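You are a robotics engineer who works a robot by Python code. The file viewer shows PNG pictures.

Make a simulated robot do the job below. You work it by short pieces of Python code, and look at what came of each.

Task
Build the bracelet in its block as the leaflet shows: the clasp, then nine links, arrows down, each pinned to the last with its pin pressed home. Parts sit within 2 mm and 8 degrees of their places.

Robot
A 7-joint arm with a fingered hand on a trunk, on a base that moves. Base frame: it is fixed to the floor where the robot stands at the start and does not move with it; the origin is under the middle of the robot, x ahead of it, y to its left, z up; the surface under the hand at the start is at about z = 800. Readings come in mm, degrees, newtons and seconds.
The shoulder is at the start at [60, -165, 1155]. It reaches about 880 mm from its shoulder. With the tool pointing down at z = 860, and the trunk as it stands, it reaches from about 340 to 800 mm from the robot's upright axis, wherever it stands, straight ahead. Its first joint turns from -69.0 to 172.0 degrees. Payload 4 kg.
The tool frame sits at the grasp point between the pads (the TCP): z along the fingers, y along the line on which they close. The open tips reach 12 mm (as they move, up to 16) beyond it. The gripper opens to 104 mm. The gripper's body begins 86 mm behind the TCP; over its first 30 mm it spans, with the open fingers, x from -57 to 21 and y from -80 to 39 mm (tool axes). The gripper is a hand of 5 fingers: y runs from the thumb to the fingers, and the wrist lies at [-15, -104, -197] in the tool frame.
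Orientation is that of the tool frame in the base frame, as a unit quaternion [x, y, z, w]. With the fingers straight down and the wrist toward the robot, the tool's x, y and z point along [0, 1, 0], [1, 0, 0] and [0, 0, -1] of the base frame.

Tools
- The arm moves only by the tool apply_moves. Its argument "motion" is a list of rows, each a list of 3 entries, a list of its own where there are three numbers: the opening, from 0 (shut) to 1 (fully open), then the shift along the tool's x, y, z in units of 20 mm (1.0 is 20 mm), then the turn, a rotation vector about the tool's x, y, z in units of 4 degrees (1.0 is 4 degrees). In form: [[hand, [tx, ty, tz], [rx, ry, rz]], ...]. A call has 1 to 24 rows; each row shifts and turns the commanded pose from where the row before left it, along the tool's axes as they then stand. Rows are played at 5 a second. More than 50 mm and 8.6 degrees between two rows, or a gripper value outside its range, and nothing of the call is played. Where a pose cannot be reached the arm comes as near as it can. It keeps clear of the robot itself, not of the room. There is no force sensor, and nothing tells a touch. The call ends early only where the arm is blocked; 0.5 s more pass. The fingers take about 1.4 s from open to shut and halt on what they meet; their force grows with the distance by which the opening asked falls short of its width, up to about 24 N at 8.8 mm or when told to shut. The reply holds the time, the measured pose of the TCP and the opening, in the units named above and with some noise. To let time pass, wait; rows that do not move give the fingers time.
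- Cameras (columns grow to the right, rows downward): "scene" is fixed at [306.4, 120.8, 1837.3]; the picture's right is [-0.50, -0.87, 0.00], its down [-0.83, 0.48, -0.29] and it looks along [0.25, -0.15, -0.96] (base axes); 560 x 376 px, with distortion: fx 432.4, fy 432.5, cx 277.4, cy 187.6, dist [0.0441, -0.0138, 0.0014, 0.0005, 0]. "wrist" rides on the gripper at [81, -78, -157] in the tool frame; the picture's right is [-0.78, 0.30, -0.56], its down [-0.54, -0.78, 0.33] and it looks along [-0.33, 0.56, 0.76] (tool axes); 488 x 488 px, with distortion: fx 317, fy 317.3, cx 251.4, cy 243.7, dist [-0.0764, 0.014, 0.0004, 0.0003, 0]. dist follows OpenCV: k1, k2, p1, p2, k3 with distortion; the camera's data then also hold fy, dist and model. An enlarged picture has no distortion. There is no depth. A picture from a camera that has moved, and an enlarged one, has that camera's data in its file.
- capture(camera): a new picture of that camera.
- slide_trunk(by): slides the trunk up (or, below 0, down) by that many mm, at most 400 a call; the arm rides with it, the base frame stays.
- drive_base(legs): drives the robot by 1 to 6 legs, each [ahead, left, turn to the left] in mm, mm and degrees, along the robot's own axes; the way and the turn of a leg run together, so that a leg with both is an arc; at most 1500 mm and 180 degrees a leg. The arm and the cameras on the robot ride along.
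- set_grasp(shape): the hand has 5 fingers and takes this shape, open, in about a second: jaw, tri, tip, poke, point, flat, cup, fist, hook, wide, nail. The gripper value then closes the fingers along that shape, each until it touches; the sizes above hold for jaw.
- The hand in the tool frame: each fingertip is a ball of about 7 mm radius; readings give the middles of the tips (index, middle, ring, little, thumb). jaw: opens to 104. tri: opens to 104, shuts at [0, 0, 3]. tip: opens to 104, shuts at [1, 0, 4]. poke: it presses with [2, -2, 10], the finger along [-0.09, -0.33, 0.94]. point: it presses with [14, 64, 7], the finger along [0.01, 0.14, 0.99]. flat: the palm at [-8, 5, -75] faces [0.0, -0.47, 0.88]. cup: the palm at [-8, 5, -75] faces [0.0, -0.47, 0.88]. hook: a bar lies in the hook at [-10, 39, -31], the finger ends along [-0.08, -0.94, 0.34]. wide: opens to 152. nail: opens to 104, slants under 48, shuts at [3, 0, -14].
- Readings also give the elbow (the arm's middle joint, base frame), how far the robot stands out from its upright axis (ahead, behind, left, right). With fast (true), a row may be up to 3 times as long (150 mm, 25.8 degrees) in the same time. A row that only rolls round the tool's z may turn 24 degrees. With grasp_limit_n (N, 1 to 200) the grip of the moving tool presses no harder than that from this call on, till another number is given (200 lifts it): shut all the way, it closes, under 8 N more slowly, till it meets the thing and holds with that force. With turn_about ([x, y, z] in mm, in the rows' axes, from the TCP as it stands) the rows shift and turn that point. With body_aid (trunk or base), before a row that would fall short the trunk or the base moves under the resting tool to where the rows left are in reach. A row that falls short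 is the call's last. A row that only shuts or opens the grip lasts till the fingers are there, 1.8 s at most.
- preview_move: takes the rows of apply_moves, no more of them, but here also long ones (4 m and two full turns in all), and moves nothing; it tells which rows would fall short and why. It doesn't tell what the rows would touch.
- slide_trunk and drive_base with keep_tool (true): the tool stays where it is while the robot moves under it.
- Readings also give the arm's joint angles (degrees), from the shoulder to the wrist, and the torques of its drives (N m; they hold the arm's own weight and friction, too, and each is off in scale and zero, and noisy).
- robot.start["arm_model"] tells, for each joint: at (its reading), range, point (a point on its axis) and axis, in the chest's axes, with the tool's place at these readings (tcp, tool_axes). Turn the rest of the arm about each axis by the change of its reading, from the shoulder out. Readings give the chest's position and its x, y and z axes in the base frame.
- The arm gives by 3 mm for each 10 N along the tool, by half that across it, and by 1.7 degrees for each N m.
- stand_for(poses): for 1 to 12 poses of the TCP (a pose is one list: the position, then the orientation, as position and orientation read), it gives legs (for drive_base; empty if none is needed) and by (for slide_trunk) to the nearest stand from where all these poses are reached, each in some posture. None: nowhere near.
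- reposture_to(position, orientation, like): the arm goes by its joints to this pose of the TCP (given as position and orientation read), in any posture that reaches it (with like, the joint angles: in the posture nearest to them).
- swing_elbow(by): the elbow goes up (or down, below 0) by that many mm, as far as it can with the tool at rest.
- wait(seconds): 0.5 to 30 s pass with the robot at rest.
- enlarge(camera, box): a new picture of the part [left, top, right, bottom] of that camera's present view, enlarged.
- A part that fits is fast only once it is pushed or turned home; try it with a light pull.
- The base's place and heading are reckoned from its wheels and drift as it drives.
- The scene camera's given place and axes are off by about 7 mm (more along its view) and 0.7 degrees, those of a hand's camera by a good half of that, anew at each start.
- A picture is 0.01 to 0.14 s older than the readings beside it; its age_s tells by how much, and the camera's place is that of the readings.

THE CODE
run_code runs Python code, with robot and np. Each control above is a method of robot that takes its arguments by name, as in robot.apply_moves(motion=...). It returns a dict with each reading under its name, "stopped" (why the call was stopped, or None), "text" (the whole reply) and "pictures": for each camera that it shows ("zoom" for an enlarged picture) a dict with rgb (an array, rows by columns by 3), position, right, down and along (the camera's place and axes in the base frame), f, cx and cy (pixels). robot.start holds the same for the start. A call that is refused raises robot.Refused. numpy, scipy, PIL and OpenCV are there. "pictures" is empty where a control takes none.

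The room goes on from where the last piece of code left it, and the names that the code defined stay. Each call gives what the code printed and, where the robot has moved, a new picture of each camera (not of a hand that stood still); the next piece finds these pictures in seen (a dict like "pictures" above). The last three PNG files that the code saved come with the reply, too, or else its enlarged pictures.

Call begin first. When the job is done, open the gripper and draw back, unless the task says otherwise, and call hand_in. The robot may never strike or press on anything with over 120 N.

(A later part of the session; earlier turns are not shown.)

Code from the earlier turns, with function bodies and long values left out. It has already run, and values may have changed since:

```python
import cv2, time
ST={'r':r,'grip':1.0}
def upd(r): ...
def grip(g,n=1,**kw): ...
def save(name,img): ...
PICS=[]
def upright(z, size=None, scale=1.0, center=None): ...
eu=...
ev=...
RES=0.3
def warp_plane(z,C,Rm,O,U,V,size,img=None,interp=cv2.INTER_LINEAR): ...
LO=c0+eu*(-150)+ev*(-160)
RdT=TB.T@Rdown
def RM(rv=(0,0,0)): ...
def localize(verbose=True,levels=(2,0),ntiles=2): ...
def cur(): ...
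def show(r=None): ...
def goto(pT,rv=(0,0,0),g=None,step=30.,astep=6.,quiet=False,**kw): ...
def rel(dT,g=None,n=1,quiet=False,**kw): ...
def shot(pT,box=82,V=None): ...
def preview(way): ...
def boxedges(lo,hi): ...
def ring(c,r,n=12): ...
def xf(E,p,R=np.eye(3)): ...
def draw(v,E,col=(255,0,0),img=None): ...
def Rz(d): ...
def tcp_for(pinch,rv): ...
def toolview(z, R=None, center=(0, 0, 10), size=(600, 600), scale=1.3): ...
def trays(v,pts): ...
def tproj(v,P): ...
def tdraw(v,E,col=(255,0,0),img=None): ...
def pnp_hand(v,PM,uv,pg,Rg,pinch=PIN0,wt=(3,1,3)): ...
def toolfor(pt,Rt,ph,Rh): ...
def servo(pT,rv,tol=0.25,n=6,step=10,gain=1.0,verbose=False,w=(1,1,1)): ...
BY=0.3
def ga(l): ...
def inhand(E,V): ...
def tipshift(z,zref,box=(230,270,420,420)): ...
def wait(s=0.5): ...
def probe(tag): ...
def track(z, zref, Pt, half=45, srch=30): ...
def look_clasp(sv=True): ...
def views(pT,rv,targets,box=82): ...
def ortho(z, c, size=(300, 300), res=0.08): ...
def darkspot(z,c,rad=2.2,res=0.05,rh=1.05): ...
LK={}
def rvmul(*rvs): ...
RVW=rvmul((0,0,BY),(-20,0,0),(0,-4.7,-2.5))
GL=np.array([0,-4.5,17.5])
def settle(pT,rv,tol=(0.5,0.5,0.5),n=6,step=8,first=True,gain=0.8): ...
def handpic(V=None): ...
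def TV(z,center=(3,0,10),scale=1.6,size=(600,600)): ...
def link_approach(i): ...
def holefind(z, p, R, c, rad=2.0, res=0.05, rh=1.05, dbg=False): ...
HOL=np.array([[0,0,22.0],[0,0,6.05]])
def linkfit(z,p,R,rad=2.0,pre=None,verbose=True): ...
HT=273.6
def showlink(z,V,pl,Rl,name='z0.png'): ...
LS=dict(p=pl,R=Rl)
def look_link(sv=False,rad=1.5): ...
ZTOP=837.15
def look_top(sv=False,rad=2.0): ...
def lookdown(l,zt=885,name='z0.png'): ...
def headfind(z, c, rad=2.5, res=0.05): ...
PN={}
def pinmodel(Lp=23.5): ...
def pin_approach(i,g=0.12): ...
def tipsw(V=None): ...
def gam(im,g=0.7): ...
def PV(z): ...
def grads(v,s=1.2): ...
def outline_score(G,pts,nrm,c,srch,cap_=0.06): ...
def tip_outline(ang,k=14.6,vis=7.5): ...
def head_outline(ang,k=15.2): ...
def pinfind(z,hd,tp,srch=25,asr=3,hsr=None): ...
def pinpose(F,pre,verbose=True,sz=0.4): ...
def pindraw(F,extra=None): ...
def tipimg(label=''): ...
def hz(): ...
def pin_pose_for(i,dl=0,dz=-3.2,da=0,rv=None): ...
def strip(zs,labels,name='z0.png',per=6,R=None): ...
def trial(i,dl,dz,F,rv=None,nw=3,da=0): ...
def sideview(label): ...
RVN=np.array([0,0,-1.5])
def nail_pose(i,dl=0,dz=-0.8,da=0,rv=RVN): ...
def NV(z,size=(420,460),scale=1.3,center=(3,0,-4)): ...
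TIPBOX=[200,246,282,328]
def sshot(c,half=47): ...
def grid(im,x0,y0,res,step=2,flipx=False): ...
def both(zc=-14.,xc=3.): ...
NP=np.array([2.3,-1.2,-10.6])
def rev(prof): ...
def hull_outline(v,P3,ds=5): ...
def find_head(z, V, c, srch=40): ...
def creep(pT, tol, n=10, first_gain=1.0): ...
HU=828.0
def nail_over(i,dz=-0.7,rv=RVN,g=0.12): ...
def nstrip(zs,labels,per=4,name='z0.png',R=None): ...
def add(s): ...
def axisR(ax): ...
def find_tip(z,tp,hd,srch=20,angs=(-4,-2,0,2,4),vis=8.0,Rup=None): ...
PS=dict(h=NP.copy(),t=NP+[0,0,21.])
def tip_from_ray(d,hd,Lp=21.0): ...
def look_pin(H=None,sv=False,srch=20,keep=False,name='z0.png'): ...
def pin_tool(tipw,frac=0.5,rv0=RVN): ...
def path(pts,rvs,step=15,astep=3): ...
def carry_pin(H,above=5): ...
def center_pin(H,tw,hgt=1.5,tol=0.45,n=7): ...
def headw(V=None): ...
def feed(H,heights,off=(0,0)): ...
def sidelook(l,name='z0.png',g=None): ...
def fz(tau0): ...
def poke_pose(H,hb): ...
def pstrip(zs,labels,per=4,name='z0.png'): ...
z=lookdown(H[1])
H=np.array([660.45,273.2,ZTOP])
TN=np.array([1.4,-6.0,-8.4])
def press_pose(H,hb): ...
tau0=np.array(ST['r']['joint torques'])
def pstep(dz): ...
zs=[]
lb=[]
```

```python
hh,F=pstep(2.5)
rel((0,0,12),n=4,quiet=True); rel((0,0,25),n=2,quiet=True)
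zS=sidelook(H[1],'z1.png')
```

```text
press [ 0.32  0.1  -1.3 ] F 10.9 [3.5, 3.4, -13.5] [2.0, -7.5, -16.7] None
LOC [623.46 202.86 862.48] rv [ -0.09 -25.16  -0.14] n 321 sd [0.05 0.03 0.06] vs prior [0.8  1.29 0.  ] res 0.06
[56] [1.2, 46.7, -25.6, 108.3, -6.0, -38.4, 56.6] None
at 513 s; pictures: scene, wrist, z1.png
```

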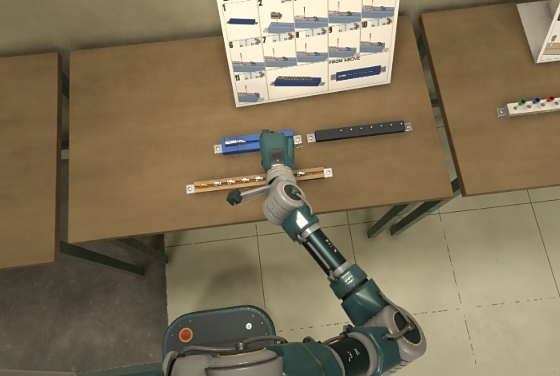

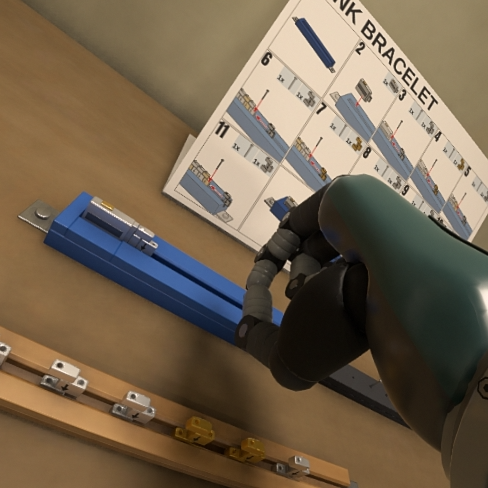

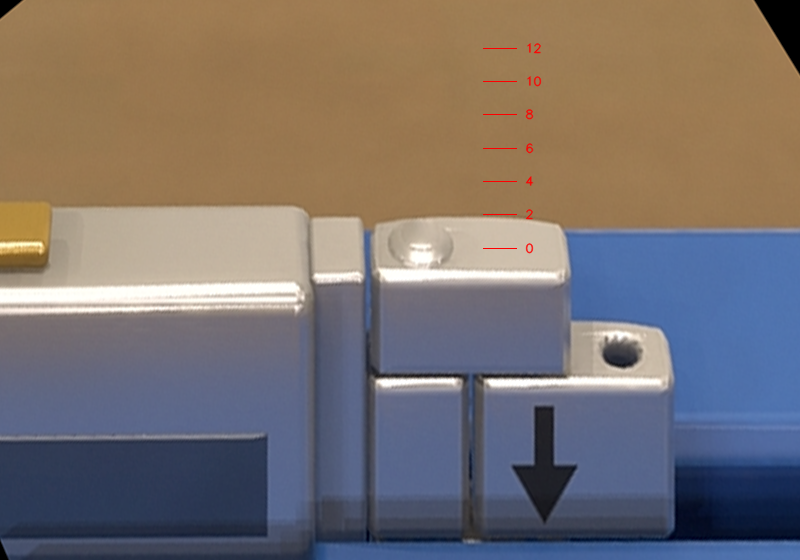

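```python
TIPBOX_T=[196,258,278,340]; TIPBOX_N=[200,246,282,328]
PIN0=np.array([0.7,0.2,3.4])
def tongue(z,l):
    h,q=darkspot(z,(ga(l),l,830.7),rad=1.6); return h,q
HT=tongue(zS,261.1)[0]; print(HT); HT=HT[1]
def shape(s):
    global TIPBOX
    p,R=cur()
    if p[2]<868: rel((0,0,872-p[2]),n=2,quiet=True)
    upd(robot.set_grasp(shape=s)); ST['grip']=1.0; TIPBOX=TIPBOX_T if s=='tip' else TIPBOX_N
def link_pick(i):
    global LS
    shape('tip'); grip(0.16)
    o=LK[i]['h']-[0,0,22.1]; tg=tcp_for(o+GL,RVW)
    goto(tg+[0,0,48],RVW,quiet=True); goto(tg+[0,0,16],RVW,step=15,quiet=True); wait(0.5); localize(verbose=False)
    goto(tg,RVW,step=8,quiet=True); wait(0.5); V=creep(tg,(0.6,0.8,0.7),n=5)
    z=handpic(V); ST['pre']=dict(z=z,p=V['R'].T@(o-V['p']),R=V['R'].T@Rz(BY))
    p_,R_=linkfit(z,ST['pre']['p'],ST['pre']['R'])
    if np.linalg.norm(p_-ST['pre']['p'])>1.0: print('link not where expected'); showlink(z,V,p_,R_); return False
    grip(0.10); grip(0.0,grasp_limit_n=5); wait(0.5)
    rel((0,0,9),n=3,quiet=True); wait(0.5); V=localize(verbose=False); z=handpic(V); p_,R_=linkfit(z,ST['pre']['p'],ST['pre']['R'])
    LS=dict(p=p_,R=R_); showlink(z,V,p_,R_)
    return (V['p']+V['R']@p_)[2]>812
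def link_over(HT):
    l0=HT-9.7; pT,rv=toolfor((ga(l0),l0,831),Rz(BY),LS['p'],LS['R']); p0,R0=cur()
    path([[p0[0],p0[1],pT[2]+16],pT+[0,0,16],pT],[rv,rv,rv],step=25); wait(0.5)
    return look_link(True,rad=2.0)
if link_pick(2): pw,rw=link_over(HT)
print(ST['r']['joint angles'])
```

```text
[660.45 261.   830.7 ]
creep 1 err [ 0.44 -0.03  0.45] n 269 t 522.4 w 17.9
 linkfit shift [ 0.14 -0.15  0.12] rot [ 0.94 -0.08 -0.03] q [0.226, 0.2]
 linkfit shift [ 0.67 -0.44  0.39] rot [ 1.19  2.64 -0.1 ] q [0.192, 0.18]
link [560.55 168.84 815.78] rot [1.17 2.65 0.19]
link [659.46 250.39 830.88] da -1.05 rot [0.12 1.55 0.24] slip [ 0.3  -0.19  0.19] w 0.3 t 529.4
[24.0, 32.1, -41.2, 98.8, -4.9, -73.6, 38.7]
at 529 s; pictures: scene, wrist, z0.png
```

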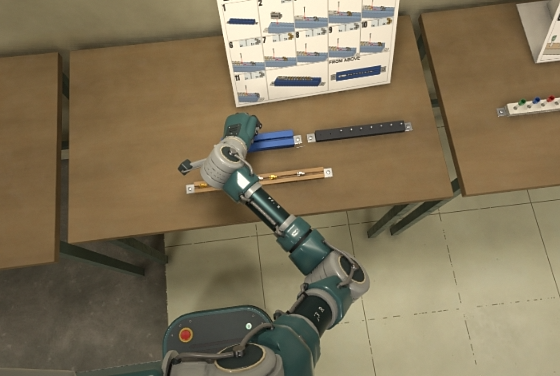

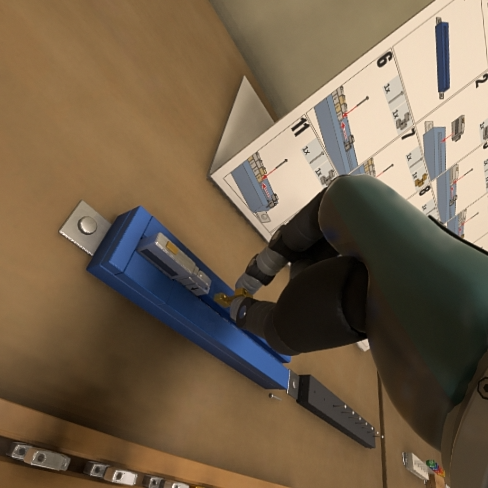

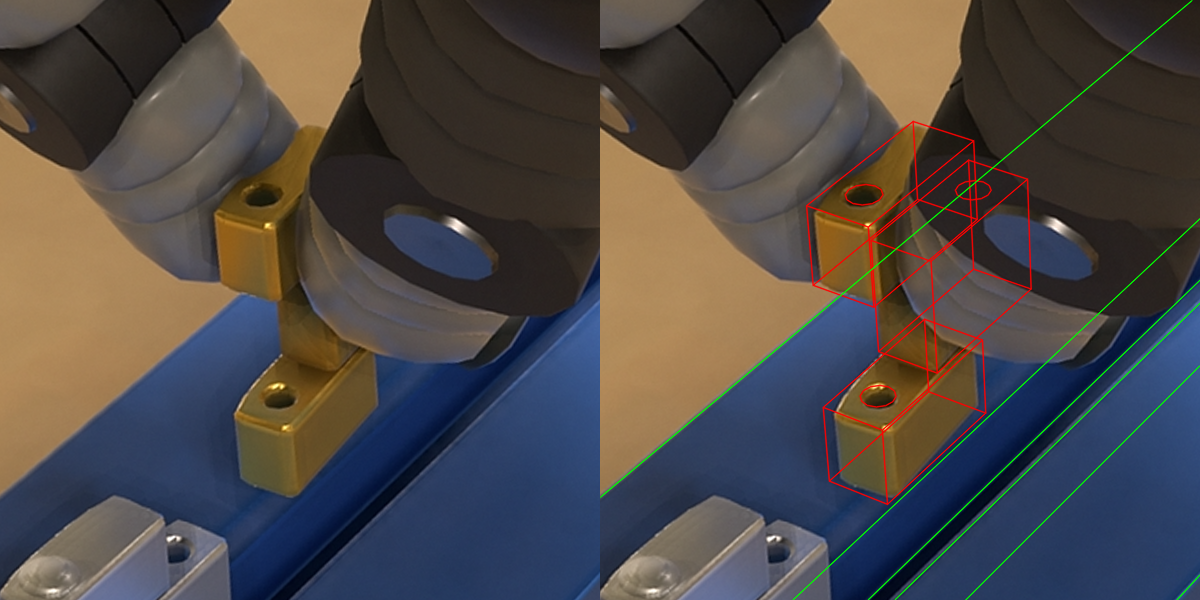

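```python
def link_place(HT,pw,rw):
    l0=HT-9.7
    if np.abs(rw[:2]).max()>0.8:
        pT,rv=toolfor((ga(l0),l0,827),Rz(BY),LS['p'],LS['R']); goto(pT,rv,quiet=True); wait(0.5); pw,rw=look_link()
    for zz in (824.5,819.5,815.0):
        rel(np.array([ga(l0),l0,zz])-pw,n=2,quiet=True); wait(0.5); pw,rw=look_link(True)
        if zz>824 and abs(pw[0]-ga(pw[1]))>0.9:
            rel(np.array([ga(l0),l0,zz])-pw,quiet=True); wait(0.5); pw,rw=look_link(True)
        if np.abs(rw[:2]).max()>4 or abs(pw[2]-zz)>1.5: print('check'); return False
    hw,hr=look_top()
    rel((0.5*(ga(hw[1])-hw[0]),HT-4.2-hw[1],-0.2+min(0,815.1-pw[2])),n=4,quiet=True); wait(0.5); hw,hr=look_top(True)
    if abs(hw[1]-(HT-4.2))>1.5 or np.linalg.norm(hw-hr)>1.0: print('check slide'); return False
    rel((0.5*(ga(hw[1])-hw[0]),HT+0.1-hw[1],0),n=3,quiet=True); wait(0.5); hw,hr=look_top(True)
    for k in range(3):
        if abs(hw[1]-HT)<0.35 and abs(hw[0]-ga(HT))<0.6: break
        rel((0.6*(ga(hw[1])-hw[0]),0.7*(HT-hw[1]),0),quiet=True); wait(0.5); hw,hr=look_top(True)
    return abs(hw[1]-HT)<0.7
def link_release(HT):
    grip(0.15); rel((0,0,35),n=3,quiet=True)
    z=lookdown(HT); h,q=darkspot(z,(ga(HT),HT,ZTOP)); h2,q2=darkspot(z,(ga(HT-12),HT-12,830.7)); print('H',h,'q %.2f'%q,'next',h2,'q %.2f'%q2)
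    save('z1.png',ortho(z,(ga(HT),HT+2,ZTOP),(700,260),0.05)); return h
ok=link_place(HT,pw,rw); print(ok)
if ok: H=link_release(HT)
```

```text
link [661.51 252.2  826.36] da 1.02 rot [ 0.55 -1.87  0.28] slip [ 0.22  0.13 -0.03] w 0.3 t 530.5
link [660.49 251.45 824.48] da -0.01 rot [ 0.56 -1.79  0.27] slip [ 0.25  0.15 -0.04] w 0.3 t 531.7
link [660.49 251.7  819.12] da -0.00 rot [-0.21 -1.14  0.27] slip [ 0.18  0.12 -0.04] w 0.3 t 532.9
link [660.63 251.65 815.48] da 0.13 rot [ 1.49 -1.34  0.29] slip [ 0.27  0.18 -0.05] w 0.3 t 534.1
top hole [660.47 250.64 837.15] da -0.03 if rigid [660.11 251.08 837.47] q 0.21 w 0.3 t 534.1
top hole [660.17 258.12 837.15] da -0.29 if rigid [660.21 257.51 837.57] q 0.20 w 0.3 t 535.9
top hole [660.01 260.88 837.15] da -0.44 if rigid [660.22 259.91 837.76] q 0.16 w 0.3 t 537.1
True
LOC [686.63 182.56 884.65] rv [ 0.02 18.02  0.27] n 155 sd [0.02 0.03 0.05] vs prior [0.32 0.38 0.79] res 0.07
H [660.65 261.15 837.15] q 1.03 next [660.51 246.8  830.7 ] q 0.01
at 542 s; pictures: scene, wrist, z0.png, z1.png
```

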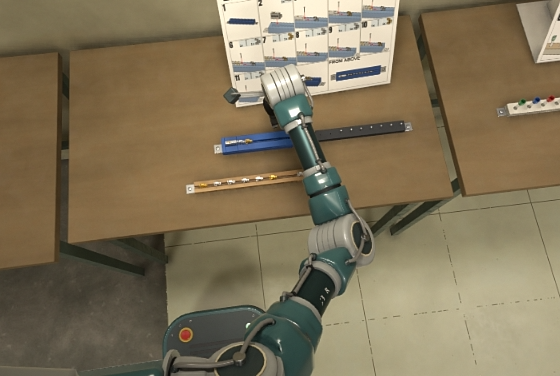

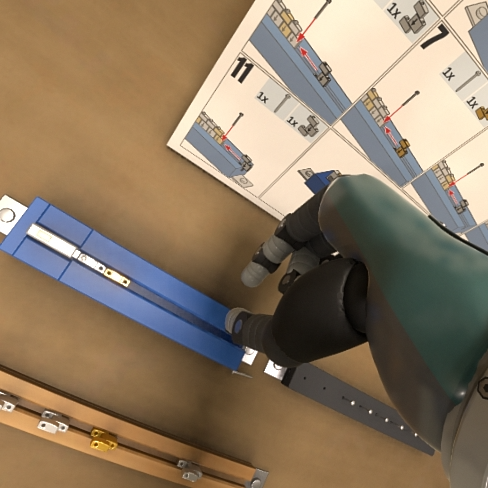

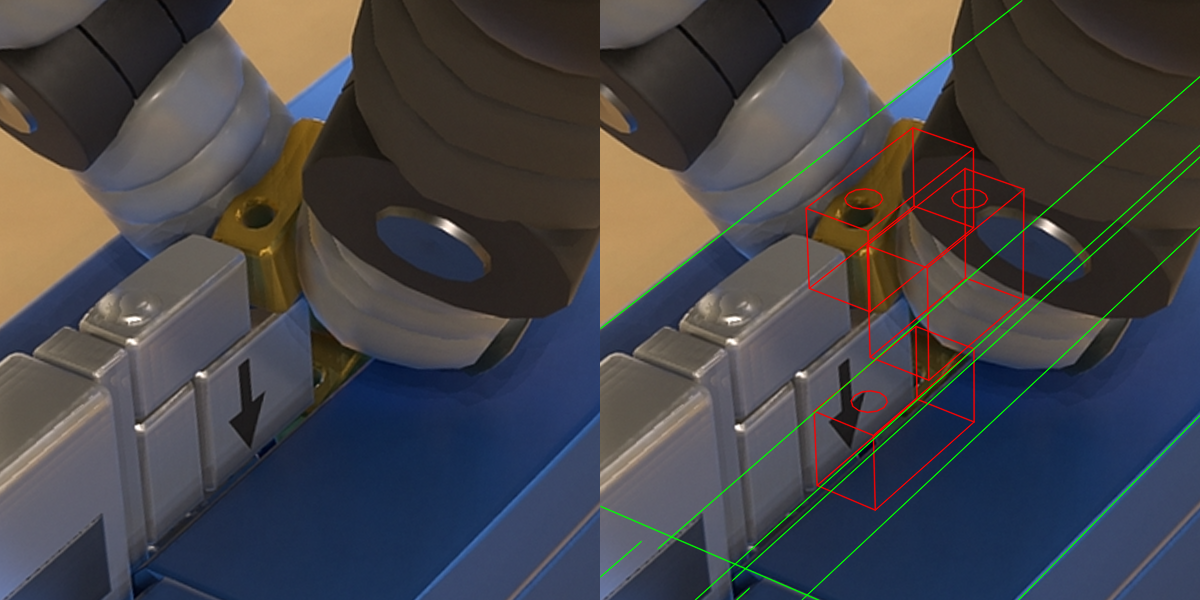

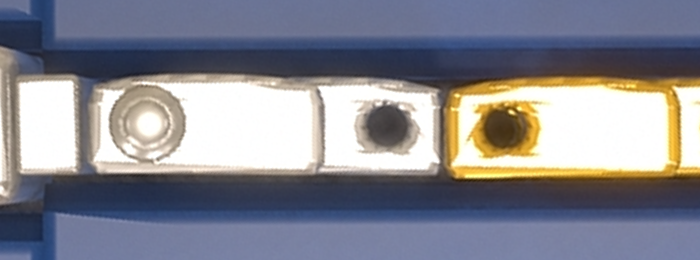

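```python
PU=np.array([0.3,-0.5,1.5])
def tophole(z,V,l,rad=2.5):
    p_=V['R'].T@(np.array([ga(l),l,ZTOP-22.0])-V['p']); R_=V['R'].T@Rz(BY)
    d,q=holefind(z,p_,R_,HOL[0],rad); dw=V['R']@d; return V['C']+dw*(ZTOP-V['C'][2])/dw[2],q
def push_pose(lh): return np.array([ga(lh-21),lh-21.0,832.6])-RdT@PU
def push_look(lg,rad=2.5):
    V=localize(verbose=False); z=shot((ga(lg),lg-2,832)); hw,q=tophole(z,V,lg,rad); f=V['p']+V['R']@PU
    print('hole',hw,'q %.2f'%q,'finger',f,'gap %.1f'%(hw[1]-f[1]),'t',ST['r']['t'])
    save('z0.png',draw(upright(z,size=(600,480),scale=1.3),ring(hw,1.2),(0,255,0))); return hw,f
def push_start(lh):
    grip(0.0,grasp_limit_n=3) if ST['grip']<0.2 else (grip(0.1),grip(0.0,grasp_limit_n=3))
    goto(push_pose(lh-5)+[0,0,18],(0,0,0),quiet=True); wait(0.5); localize(verbose=False)
    goto(push_pose(lh-5),(0,0,0),quiet=True,step=6); wait(0.5)
    return push_look(lh)
hw,f=push_start(255.2)
def push_to(lh,f): rel(push_pose(lh)+RdT@PU-f,n=max(1,int(abs(lh-21-f[1])/1.5)),quiet=True); wait(0.5)
push_to(HT-3,f); hw,f=push_look(HT-3,3.0)
```

```text
hole [660.48 255.15 837.15] q 0.22 finger [661.31 229.26 833.45] gap 25.9 t 546.7
hole [660.71 258.35 837.15] q 0.22 finger [660.4  237.11 833.07] gap 21.2 t 548.5
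at 549 s; pictures: scene, wrist, z0.png
```

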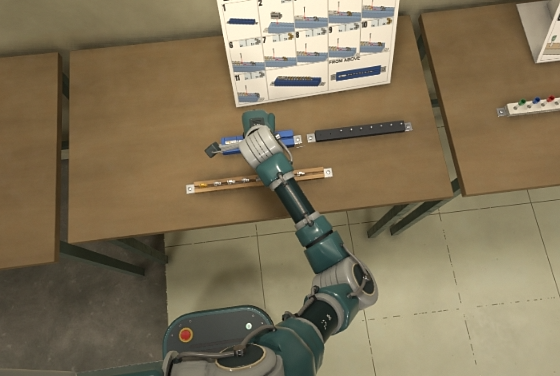

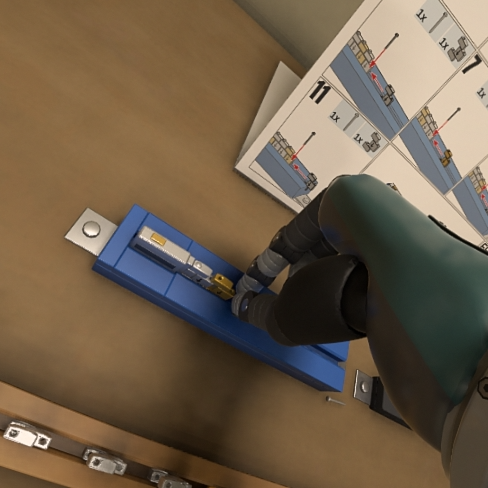

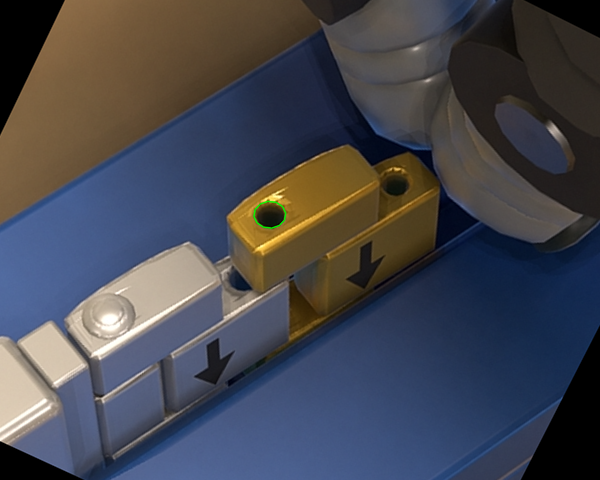

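```python
def push_finish(HT,hw,f):
    for k in range(8):
        e=HT-hw[1]
        if e<0.2: break
        gap=hw[1]-f[1]; d=e-0.25+max(0,gap-21.3) if e>1 else max(0.35,e*0.8)
        rel((0.4*(ga(f[1])-f[0]),d,0.4*(832.7-f[2])),n=max(1,int(d/1.2)),quiet=True); wait(0.5); hw,f=push_look(min(HT,hw[1]+d),2.0)
        if hw[1]-f[1]<19.8: print('stopped by something'); break
    rel((0,-3,0),quiet=True); rel((0,-1,30),n=2,quiet=True)
    z=lookdown(HT); h,q=darkspot(z,(ga(HT),HT,ZTOP)); h2,q2=darkspot(z,(ga(HT-12),HT-12,830.7)); print('H',h,'q %.2f'%q,'next',h2,'q %.2f'%q2)
    save('z0.png',ortho(z,(ga(HT),HT+2,ZTOP),(700,260),0.05)); return h
HT=261.15
H=push_finish(HT,hw,f)
```

```text
hole [660.75 261.15 837.15] q 0.21 finger [660.72 239.84 833.1 ] gap 21.3 t 549.6
LOC [687.6  184.32 887.54] rv [ 0.23 17.53 -0.08] n 165 sd [0.02 0.03 0.05] vs prior [-0.32  1.31 -0.36] res 0.07
H [660.8  261.1  837.15] q 1.09 next [660.66 249.1  830.7 ] q 1.03
at 552 s; pictures: scene, wrist, z0.png
```

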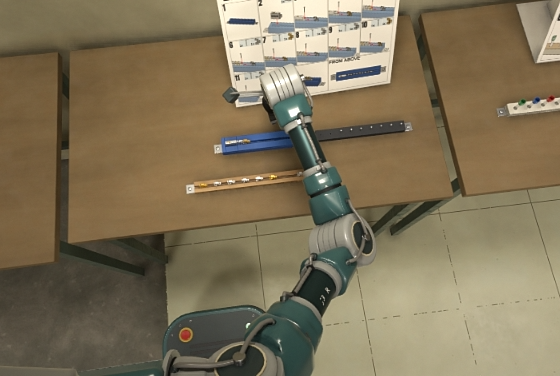

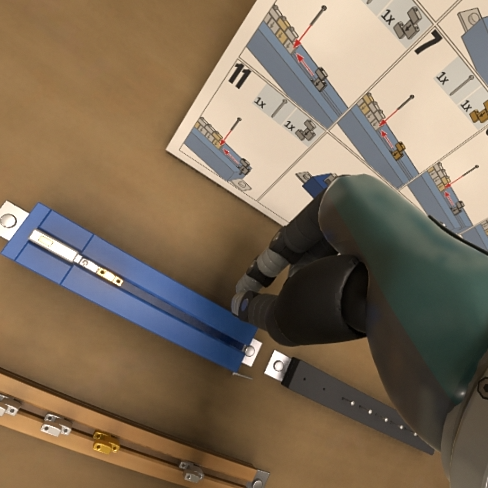

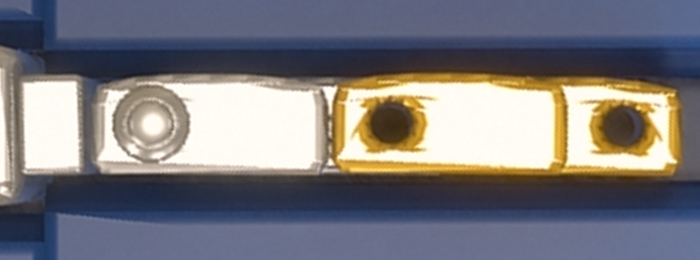

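```python
def nail_over(i,dz=-0.8,rv=RVN,g=0.12):
    c=np.array([PN[i][0],PN[i][1],HU]); tg=c+[0,0,dz]-RM(rv)@NP
    goto(tg+[0,0,45],rv,g=g,quiet=True); goto(tg+[0,0,14],rv,step=15,quiet=True); wait(0.5); V=localize(verbose=False)
    goto(tg,rv,step=7,quiet=True); wait(0.5); V=localize(verbose=False)
    hw,q=find_head(handpic(V),V,c); print('head off',hw-c,'q %.2f'%q)
    if q<0.6: return None
    aim=c+(hw-c)*[0.6,0.8,0]
    V=creep(aim+[0,0,dz]-RM(rv)@NP,(0.6,0.4,0.55),n=12)
    z=handpic(V); ST['pre']=dict(z=z,V=V,hw=hw,c=c); return z
def pin_pick(i):
    global zs,lb,PS
    shape('nail'); grip(0.12,grasp_limit_n=3)
    z=nail_over(i)
    if z is None: return False
    zs=[z];lb=['open']; PS=dict(h=NP.copy(),t=NP+[0,0,21.])
    grip(0.0,grasp_limit_n=3); wait(0.5); add('shut')
    rel((0,0,5),n=3,quiet=True); wait(0.5); add('up5')
    rel((0,0,7.5),n=4,quiet=True); wait(0.5); add('up12')
    Hh=np.array([PN[i][0],PN[i][1],815.1]); tw,lean=look_pin(Hh,False,srch=35); nstrip(zs,lb)
    return PS['F']['q']>0.7 and np.abs(lean).max()<8
ok=pin_pick(2); print(ok)
```

```text
head off [-0.01  0.1   0.  ] q 0.95
creep 0 err [0.4  0.15 0.06] n 133 t 560.3 w 12.2
   shut t561.9 w0.0 [3.8, 3.2, -14.9] [3.2, -10.2, -15.4]
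   up5 t563.5 w0.0 [3.7, 3.1, -14.5] [3.3, -8.8, -16.0]
   up12 t565.0 w0.0 [3.7, 3.1, -14.5] [3.3, -8.8, -16.0]
tip [-1.3   0.36  4.62] lean [-4.63  2.14] tool [ 2.92 -2.99 10.31] q 1.00 ang 4 w 0.0 t 565.0
True
at 565 s; pictures: scene, wrist, z0.png
```

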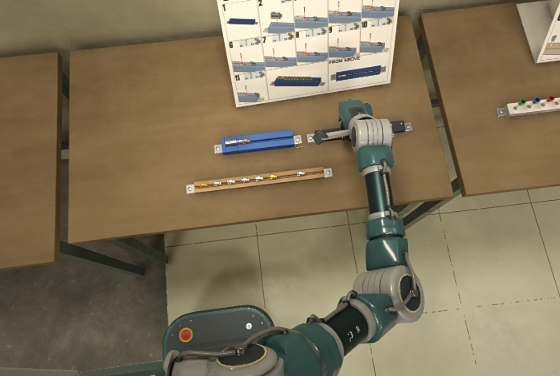

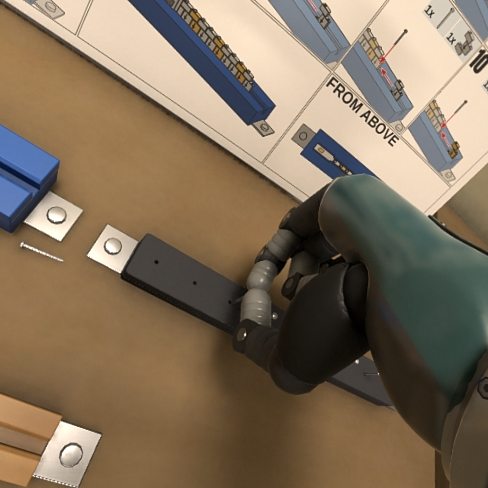

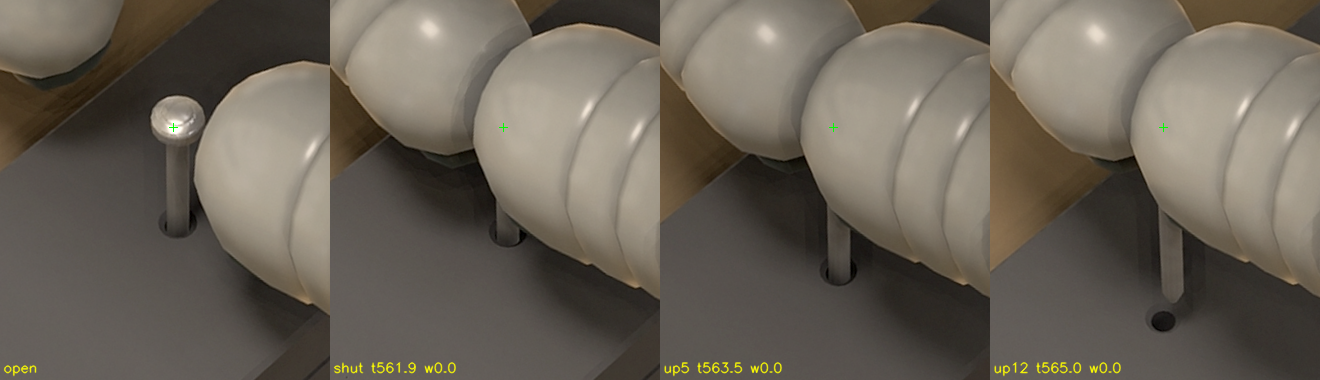

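```python
def center_pin(H,tw,hgt=1.5,tol=0.5,n=10):
    for i in range(n):
        e=H+[0,0,hgt]-tw
        if np.hypot(*e[:2])<tol and abs(e[2])<1.0: return tw,True
        rel(e*(0.95 if np.abs(e).max()>1.3 else 0.5),quiet=True); wait(0.5); tw,lean=look_pin(H,True)
        if PS['F']['q']<0.45: return tw,False
    return tw,False
def pin_start(H):
    carry_pin(H,above=6); tw,lean=look_pin(H,True)
    if PS['F']['q']<0.5: print('pin lost?'); return False
    tw,ok=center_pin(H,tw)
    if not ok: return False
    e=H-tw; rel((e[0]*0.5,e[1]*0.5,e[2]-2.0),n=2,quiet=True); wait(0.5); tw,lean=look_pin(H,True,keep=True); return True
print(pin_start(H))
```

```text
tip [-0.79 -0.29  5.41] lean [-3.79  1.6 ] tool [ 3.22 -3.4  10.26] q 0.96 ang -2 w 0.0 t 570.3
tip [-0.83  0.94  1.69] lean [-4.35  1.41] tool [ 3.14 -3.61 10.24] q 0.98 ang 2 w 0.0 t 571.2
tip [0.3  0.21 1.35] lean [-4.39  1.69] tool [ 3.25 -3.62 10.24] q 0.91 ang -2 w 0.0 t 572.5
tip [ 0.19  0.9  -1.47] lean [-5.08  2.65] tool [ 3.59 -3.88 10.19] q 0.81 ang 0 w 0.0 t 574.1
True
at 574 s; pictures: scene, wrist, z0.png
```

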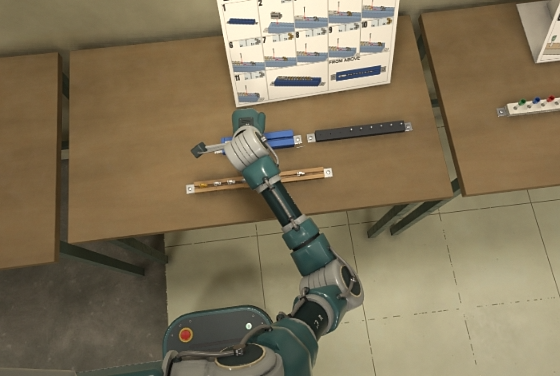

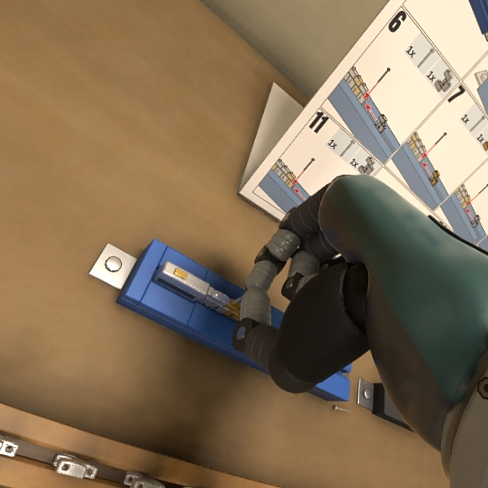

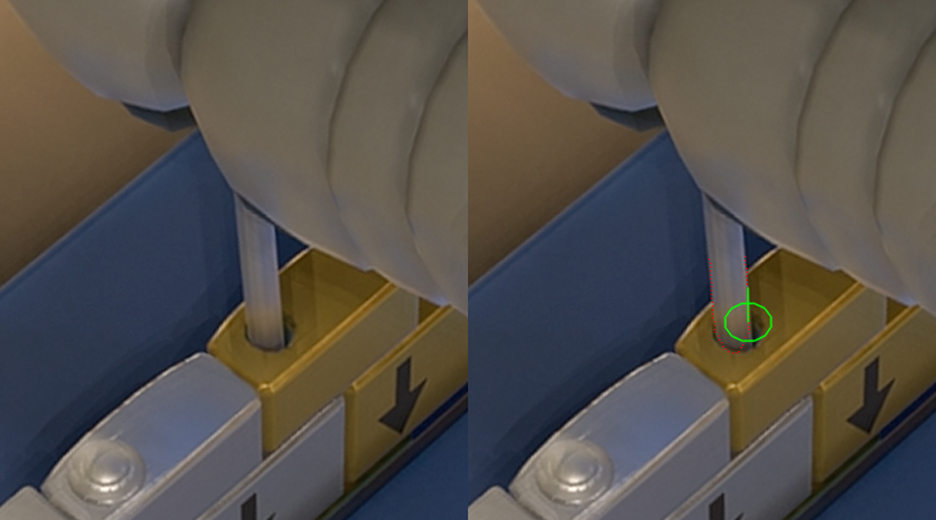

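```python
def pin_feed(H):
    global zs,lb,tau0
    zs=[];lb=[]; tau0=np.array(ST['r']['joint torques'])
    for hh in (15.5,11.5,8.0,5.5):
        e=H+[0.1,0.2,hh]-headw(); rel((e[0]*0.6,e[1]*0.6,e[2]),n=max(1,int(abs(e[2])/1.7)),quiet=True); wait(0.5); V=localize(verbose=False)
        h=headw()-H; F=fz(tau0); zs.append(hz()); lb.append('h%.1f F%.0f'%(h[2],F)); print('   head',h,'F %.1f'%F)
        if h[2]-hh>1.8: print('resists'); break
    rel((0,0,1.0),quiet=True); wait(0.5); grip(0.12); wait(0.5); V=localize(verbose=False); z=handpic(V); zs.append(z); lb.append('open')
    hw,q=find_head(z,V,H+[0,0,5.8]); print('head',hw-H,'q %.2f'%q); nstrip(zs[-4:],lb[-4:]); return hw,q
hw,q=pin_feed(H)
```

```text
head [ 1.14 -0.84 16.05] F 1.4
   head [ 1.07 -0.3  11.8 ] F 2.1
   head [ 0.15 -0.1   8.05] F 3.4
   head [ 0.49 -0.13  6.69] F 5.0
head [-0.42  1.03  5.8 ] q 0.83
at 582 s; pictures: scene, wrist, z0.png
```

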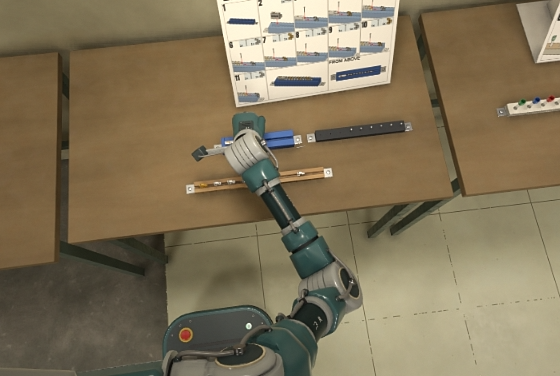

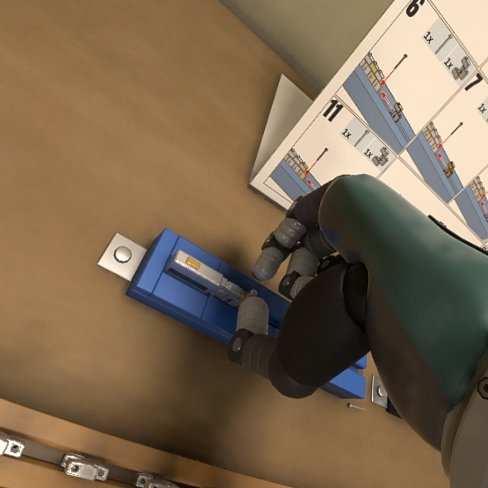

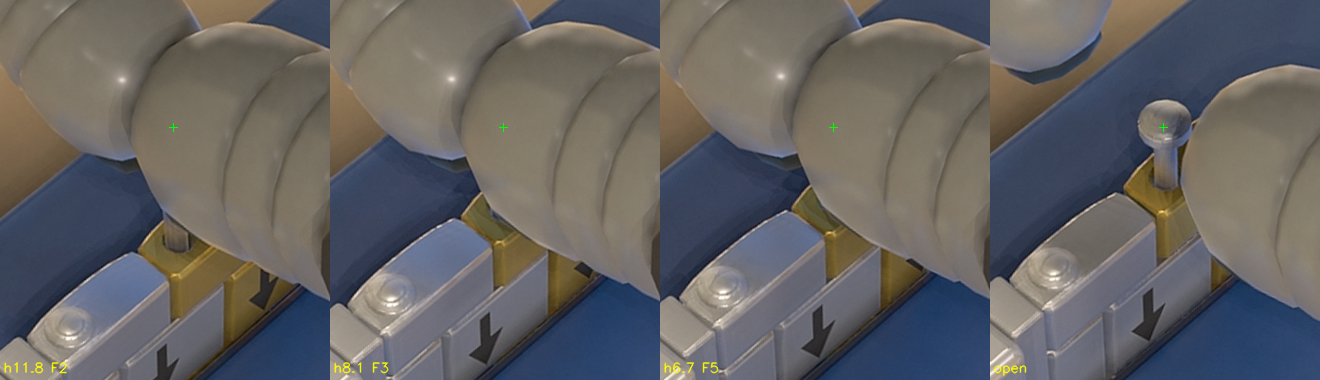

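```python
def pin_press(Hp):
    global H,zs,lb,tau0
    H=np.array(Hp,float); p,R=cur()
    rel((0,0,press_pose(H,14)[2]-p[2]),n=3,quiet=True); grip(0.0,grasp_limit_n=5); wait(0.5); localize(verbose=False)
    goto(press_pose(H,10.5),(0,0,0),quiet=True,step=4); wait(0.5)
    creep(press_pose(H,10.5),(0.7,0.6,1.2),n=5); tau0=np.array(ST['r']['joint torques']); zs=[];lb=[]
    hist=[]
    for k,dz in enumerate((3,3,3,2.5,2.5,2.5,2.5,2,2)):
        V=ST['V']; e=press_pose(H,0)-V['p']; rel((0.3*e[0],0.3*e[1],-dz),n=2,quiet=True); wait(0.5); V=localize(verbose=False,ntiles=1); e=V['p']-press_pose(H,0); F=fz(tau0)
        hist.append('(%.1f %.1f h%.1f F%.0f)'%(*e,F))
        if ST['r']['stopped'] or F>14 or e[2]<-1.3 or (e[2]<-0.3 and F>8.5): break
    print(' '.join(hist))
    rel((0,0,12),n=4,quiet=True); rel((0,0,25),n=2,quiet=True)
def sidelook(l,name='z0.png'):
    goto((622,l-72,862),(0,-25,0),quiet=True); wait(0.5); V=localize(verbose=False); z=shot((ga(l),l,832))
    res=0.06; O=np.array([ga(l),l+22,845.]); im=gam(warp_plane(z,z['C'],z['Rc'],O,np.array([0,-res,0]),np.array([0,0,-res]),(700,400),interp=cv2.INTER_CUBIC),1.0).copy()
    save(name,im); h,q=darkspot(z,(ga(l-12),l-12,830.7),rad=1.6); print('next tongue',h,'q %.2f'%q); return z,h
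pin_press(H+[-0.2,0.3,0]); zS,hn=sidelook(H[1])
c=LO+eu*560*RES+ev*820*RES; z=shot(c); save('z1.png',warp_plane(z,z['C'],z['Rc'],c-eu*55-ev*28,eu*0.11,ev*0.11,(1000,450),interp=cv2.INTER_CUBIC))
```

```text
creep 0 err [0.69 0.03 0.58] n 83 t 585.6 w 0.1
(0.3 0.4 h8.0 F-0) (0.3 0.3 h6.9 F4) (0.8 0.2 h5.7 F7) (0.4 -0.0 h2.3 F5) (0.4 0.2 h0.1 F6) (0.6 -0.1 h-0.4 F9)
next tongue [660.26 250.05 830.7 ] q 1.21
at 597 s; pictures: scene, wrist, z0.png, z1.png
```

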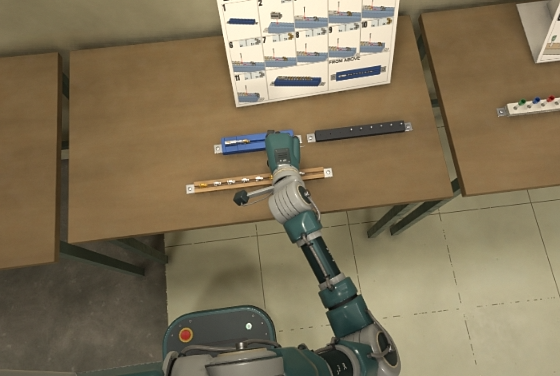

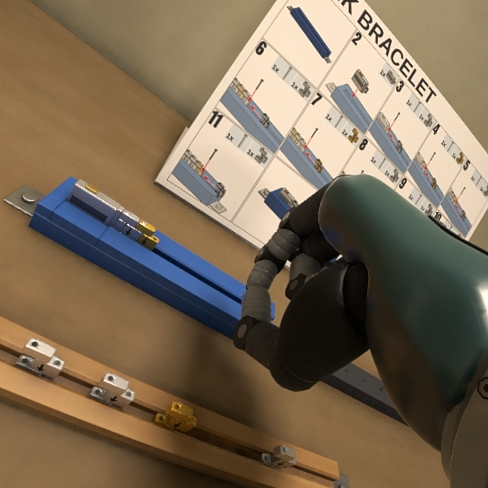

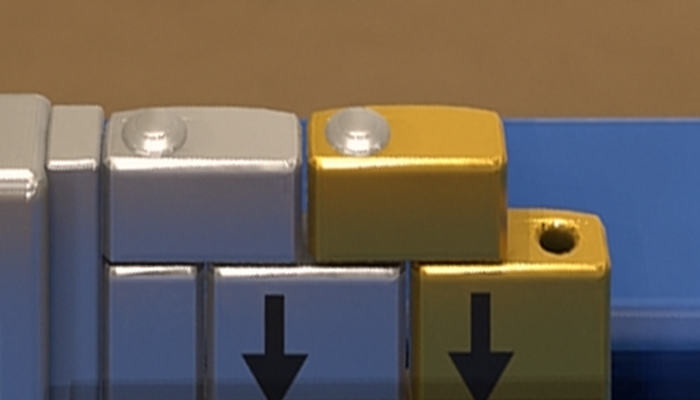

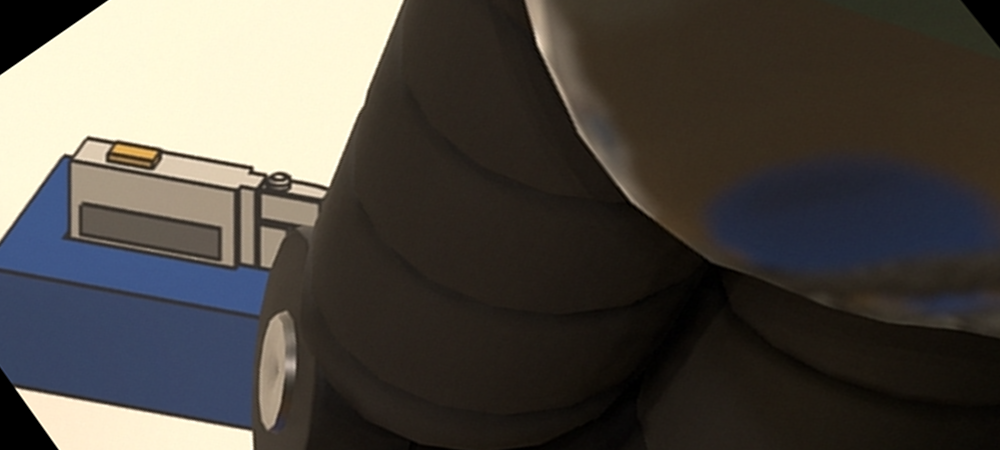

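```python
def holeat(z,V,l,zh,rad=2.0):
    p_=V['R'].T@(np.array([ga(l),l,zh])-V['p']); R_=V['R'].T@Rz(BY)
    d,q=holefind(z,p_,R_,np.zeros(3),rad); dw=V['R']@d; return V['C']+dw*(zh-V['C'][2])/dw[2],q
def link_set(HT,pw,rw):
    l0=HT-9.7
    if np.abs(rw[:2]).max()>1.5:
        pT,rv=toolfor((ga(l0),l0,827),Rz(BY),LS['p'],LS['R']); goto(pT,rv,quiet=True); wait(0.5); pw,rw=look_link()
    for zz in (824.8,819.5,815.3):
        rel(np.array([ga(l0),l0,zz])-pw,n=2,quiet=True); wait(0.5); pw,rw=look_link(True)
        if zz>824 and abs(pw[0]-ga(pw[1]))>0.9:
            rel((np.array([ga(l0),l0,zz])-pw)*0.8,quiet=True); wait(0.5); pw,rw=look_link(True)
        if np.abs(rw[:2]).max()>5 or abs(pw[2]-zz)>1.5: print('check'); return None
    grip(0.15); rel((0,0,26),n=3,quiet=True); return pw[1]
def link_cycle(i,HT):
    if not link_pick(i): return None
    pw,rw=link_over(HT); lh=link_set(HT,pw,rw)
    if lh is None: return None
    hw,f=push_start(lh); t,q=holeat(PICS[-1],ST['V'],HT,830.7); print('tongue',t,'q %.2f'%q)
    if abs(hw[1]-lh)>1.5 or q<0.1: print('check start'); return None
    HT=t[1]; push_to(HT-3,f); hw,f=push_look(HT-3,3.0)
    if abs(hw[1]-f[1]-21.3)>1.2: print('check push'); return None
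    return push_finish(HT,hw,f)
H=link_cycle(1,249.8)
```

```text
creep 0 err [ 0.47 -0.18  0.13] n 278 t 605.5 w 17.2
 linkfit shift [ 0.08 -0.17  0.13] rot [ 0.44 -0.24 -0.02] q [0.226, 0.222]
 linkfit shift [ 0.27  0.84 -0.5 ] rot [-2.39  7.17 -0.1 ] q [0.12, 0.222]
link [558.66 134.   813.92] rot [-2.41  7.17  0.19]
link [663.58 239.38 831.62] da 3.02 rot [-1.02 -4.79  0.18] slip [-0.58  0.87 -0.65] w 0.0 t 612.6
link [660.54 240.33 827.25] da -0.01 rot [ 3.59 -3.98  0.33] slip [-1.62  0.5  -0.52] w 0.0 t 614.4
link [659.56 240.69 824.92] da -0.99 rot [ 4.38 -4.48  0.37] slip [-1.81  0.44 -0.5 ] w 0.0 t 616.4
link [660.69 240.94 824.3 ] da 0.14 rot [ 4.33 -4.26  0.37] slip [-1.76  0.43 -0.48] w 0.0 t 617.3
link [660.68 239.43 819.49] da 0.12 rot [ 4.28 -5.44  0.27] slip [-1.36  0.43 -0.45] w 0.0 t 618.7
check
at 619 s; pictures: scene, wrist, z0.png
```

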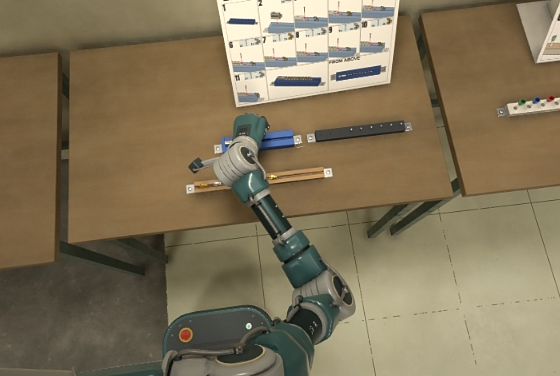

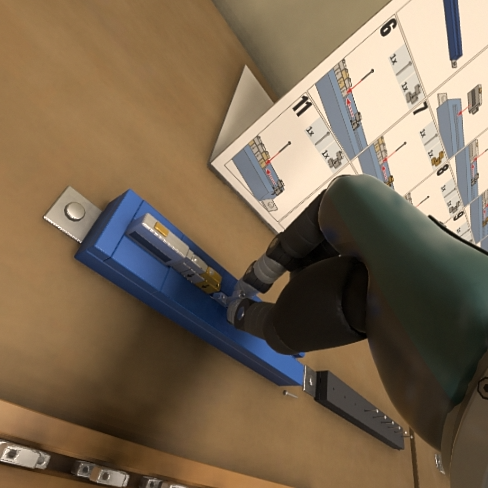

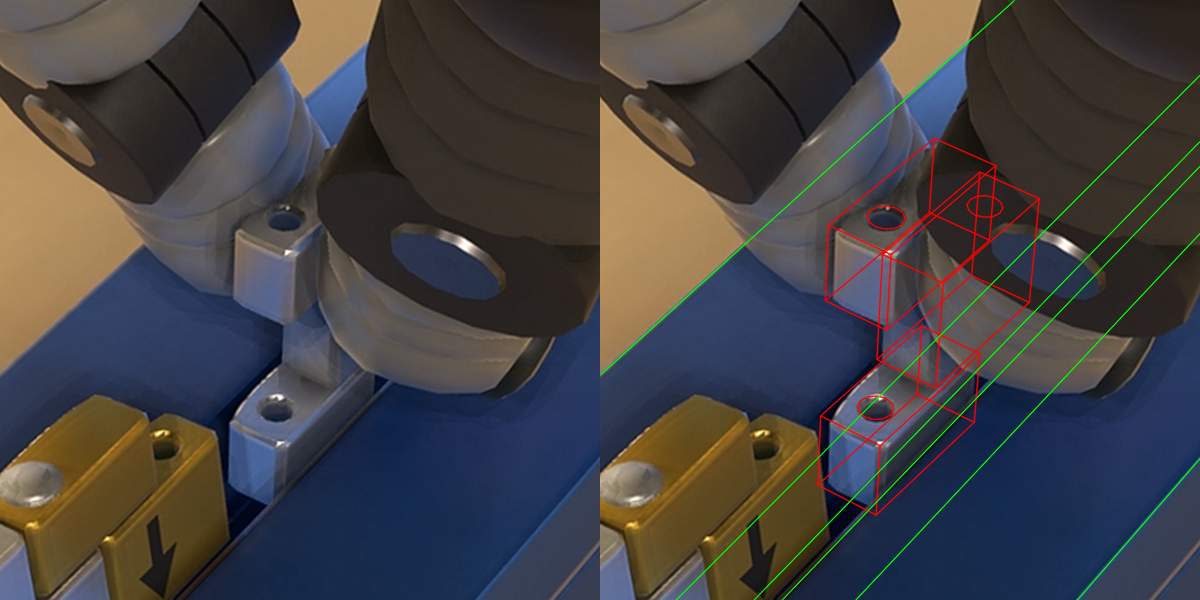

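```python
rel((0.6,0.2,-3.9),n=2,quiet=True); wait(0.5); pw,rw=look_link(True)
grip(0.15); rel((0,0,26),n=3,quiet=True)
def link_push(lh,HT):
    hw,f=push_start(lh); t,q=holeat(PICS[-1],ST['V'],HT,830.7); print('tongue',t,'q %.2f'%q)
    if abs(hw[1]-lh)>2.2 or q<0.1: print('check start'); return None
    HT=t[1]; push_to(HT-3,f); hw,f=push_look(HT-3,3.0)
    if abs(hw[1]-f[1]-21.3)>1.2: print('check push'); return None
    return push_finish(HT,hw,f)
H=link_push(pw[1]-0.7,249.8)
```

```text
link [660.67 239.79 815.97] da 0.11 rot [ 4.76 -1.81  0.36] slip [-1.42  0.34 -0.37] w 0.0 t 619.8
hole [660.51 239.64 837.15] q 0.23 finger [661.13 213.19 832.58] gap 26.5 t 627.5
tongue [660.5  250.05 830.7 ] q 0.22
hole [660.26 248.95 837.15] q 0.23 finger [659.81 226.26 832.59] gap 22.7 t 629.9
check push
at 630 s; pictures: scene, wrist, z0.png
```

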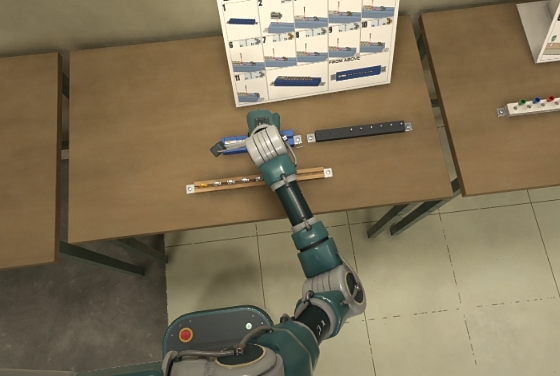

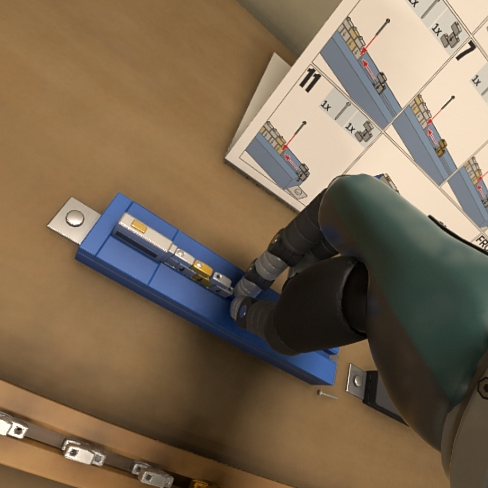

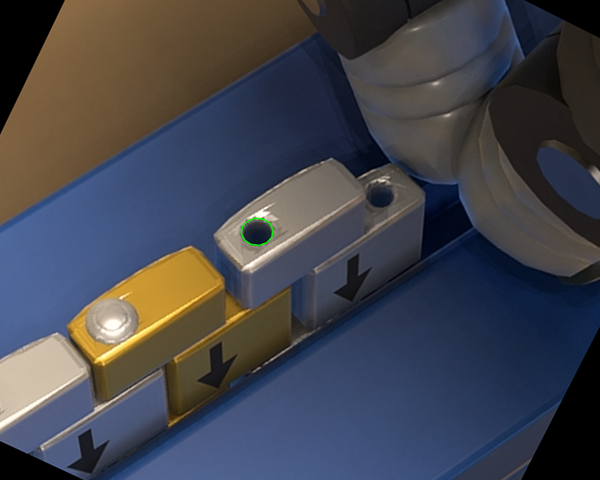

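```python
def push_finish(HT,hw,f):
    G0=hw[1]-f[1]
    for k in range(8):
        e=HT-hw[1]
        if e<0.22: break
        gap=hw[1]-f[1]; d=e-0.3+max(0,gap-G0) if e>1 else max(0.35,e*0.8)
        rel((0.4*(ga(f[1])-f[0]),d,0.4*(832.7-f[2])),n=max(1,int(d/1.2)),quiet=True); wait(0.5); hw,f=push_look(min(HT,hw[1]+d),2.0)
        if hw[1]-f[1]<G0-1.5: print('stopped by something'); break
    rel((0,-3,0),quiet=True); rel((0,-1,30),n=2,quiet=True)
    z=lookdown(HT); h,q=darkspot(z,(ga(HT),HT,ZTOP)); h2,q2=darkspot(z,(ga(HT-12),HT-12,830.7)); print('H',h,'q %.2f'%q,'next',h2,'q %.2f'%q2)
    save('z0.png',ortho(z,(ga(HT),HT+2,ZTOP),(700,260),0.05)); return h
def link_push(lh,HT):
    hw,f=push_start(lh); t,q=holeat(PICS[-1],ST['V'],HT,830.7); print('tongue',t,'q %.2f'%q)
    if abs(hw[1]-lh)>2.2 or q<0.1: print('check start'); return None
    HT=t[1]; push_to(HT-4,f); hw,f=push_look(HT-3.3,3.0)
    if abs(hw[1]-f[1]-21.8)>2.0: print('check push'); return None
    return push_finish(HT,hw,f)
hw,f=push_look(249,2.0)
H=push_finish(250.05,hw,f)
```

```text
hole [660.31 249.   837.15] q 0.22 finger [659.81 226.26 832.59] gap 22.7 t 629.9
hole [660.26 249.   837.15] q 0.23 finger [659.82 226.27 832.59] gap 22.7 t 630.8
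hole [660.25 250.1  837.15] q 0.23 finger [659.97 227.43 832.61] gap 22.7 t 631.7
LOC [687.87 171.34 882.37] rv [ 0.03 17.63  0.14] n 114 sd [0.02 0.04 0.05] vs prior [-0.07  0.99 -0.24] res 0.03
H [660.35 250.05 837.15] q 1.12 next [660.57 238.1  830.7 ] q 1.00
at 635 s; pictures: scene, wrist, z0.png
```

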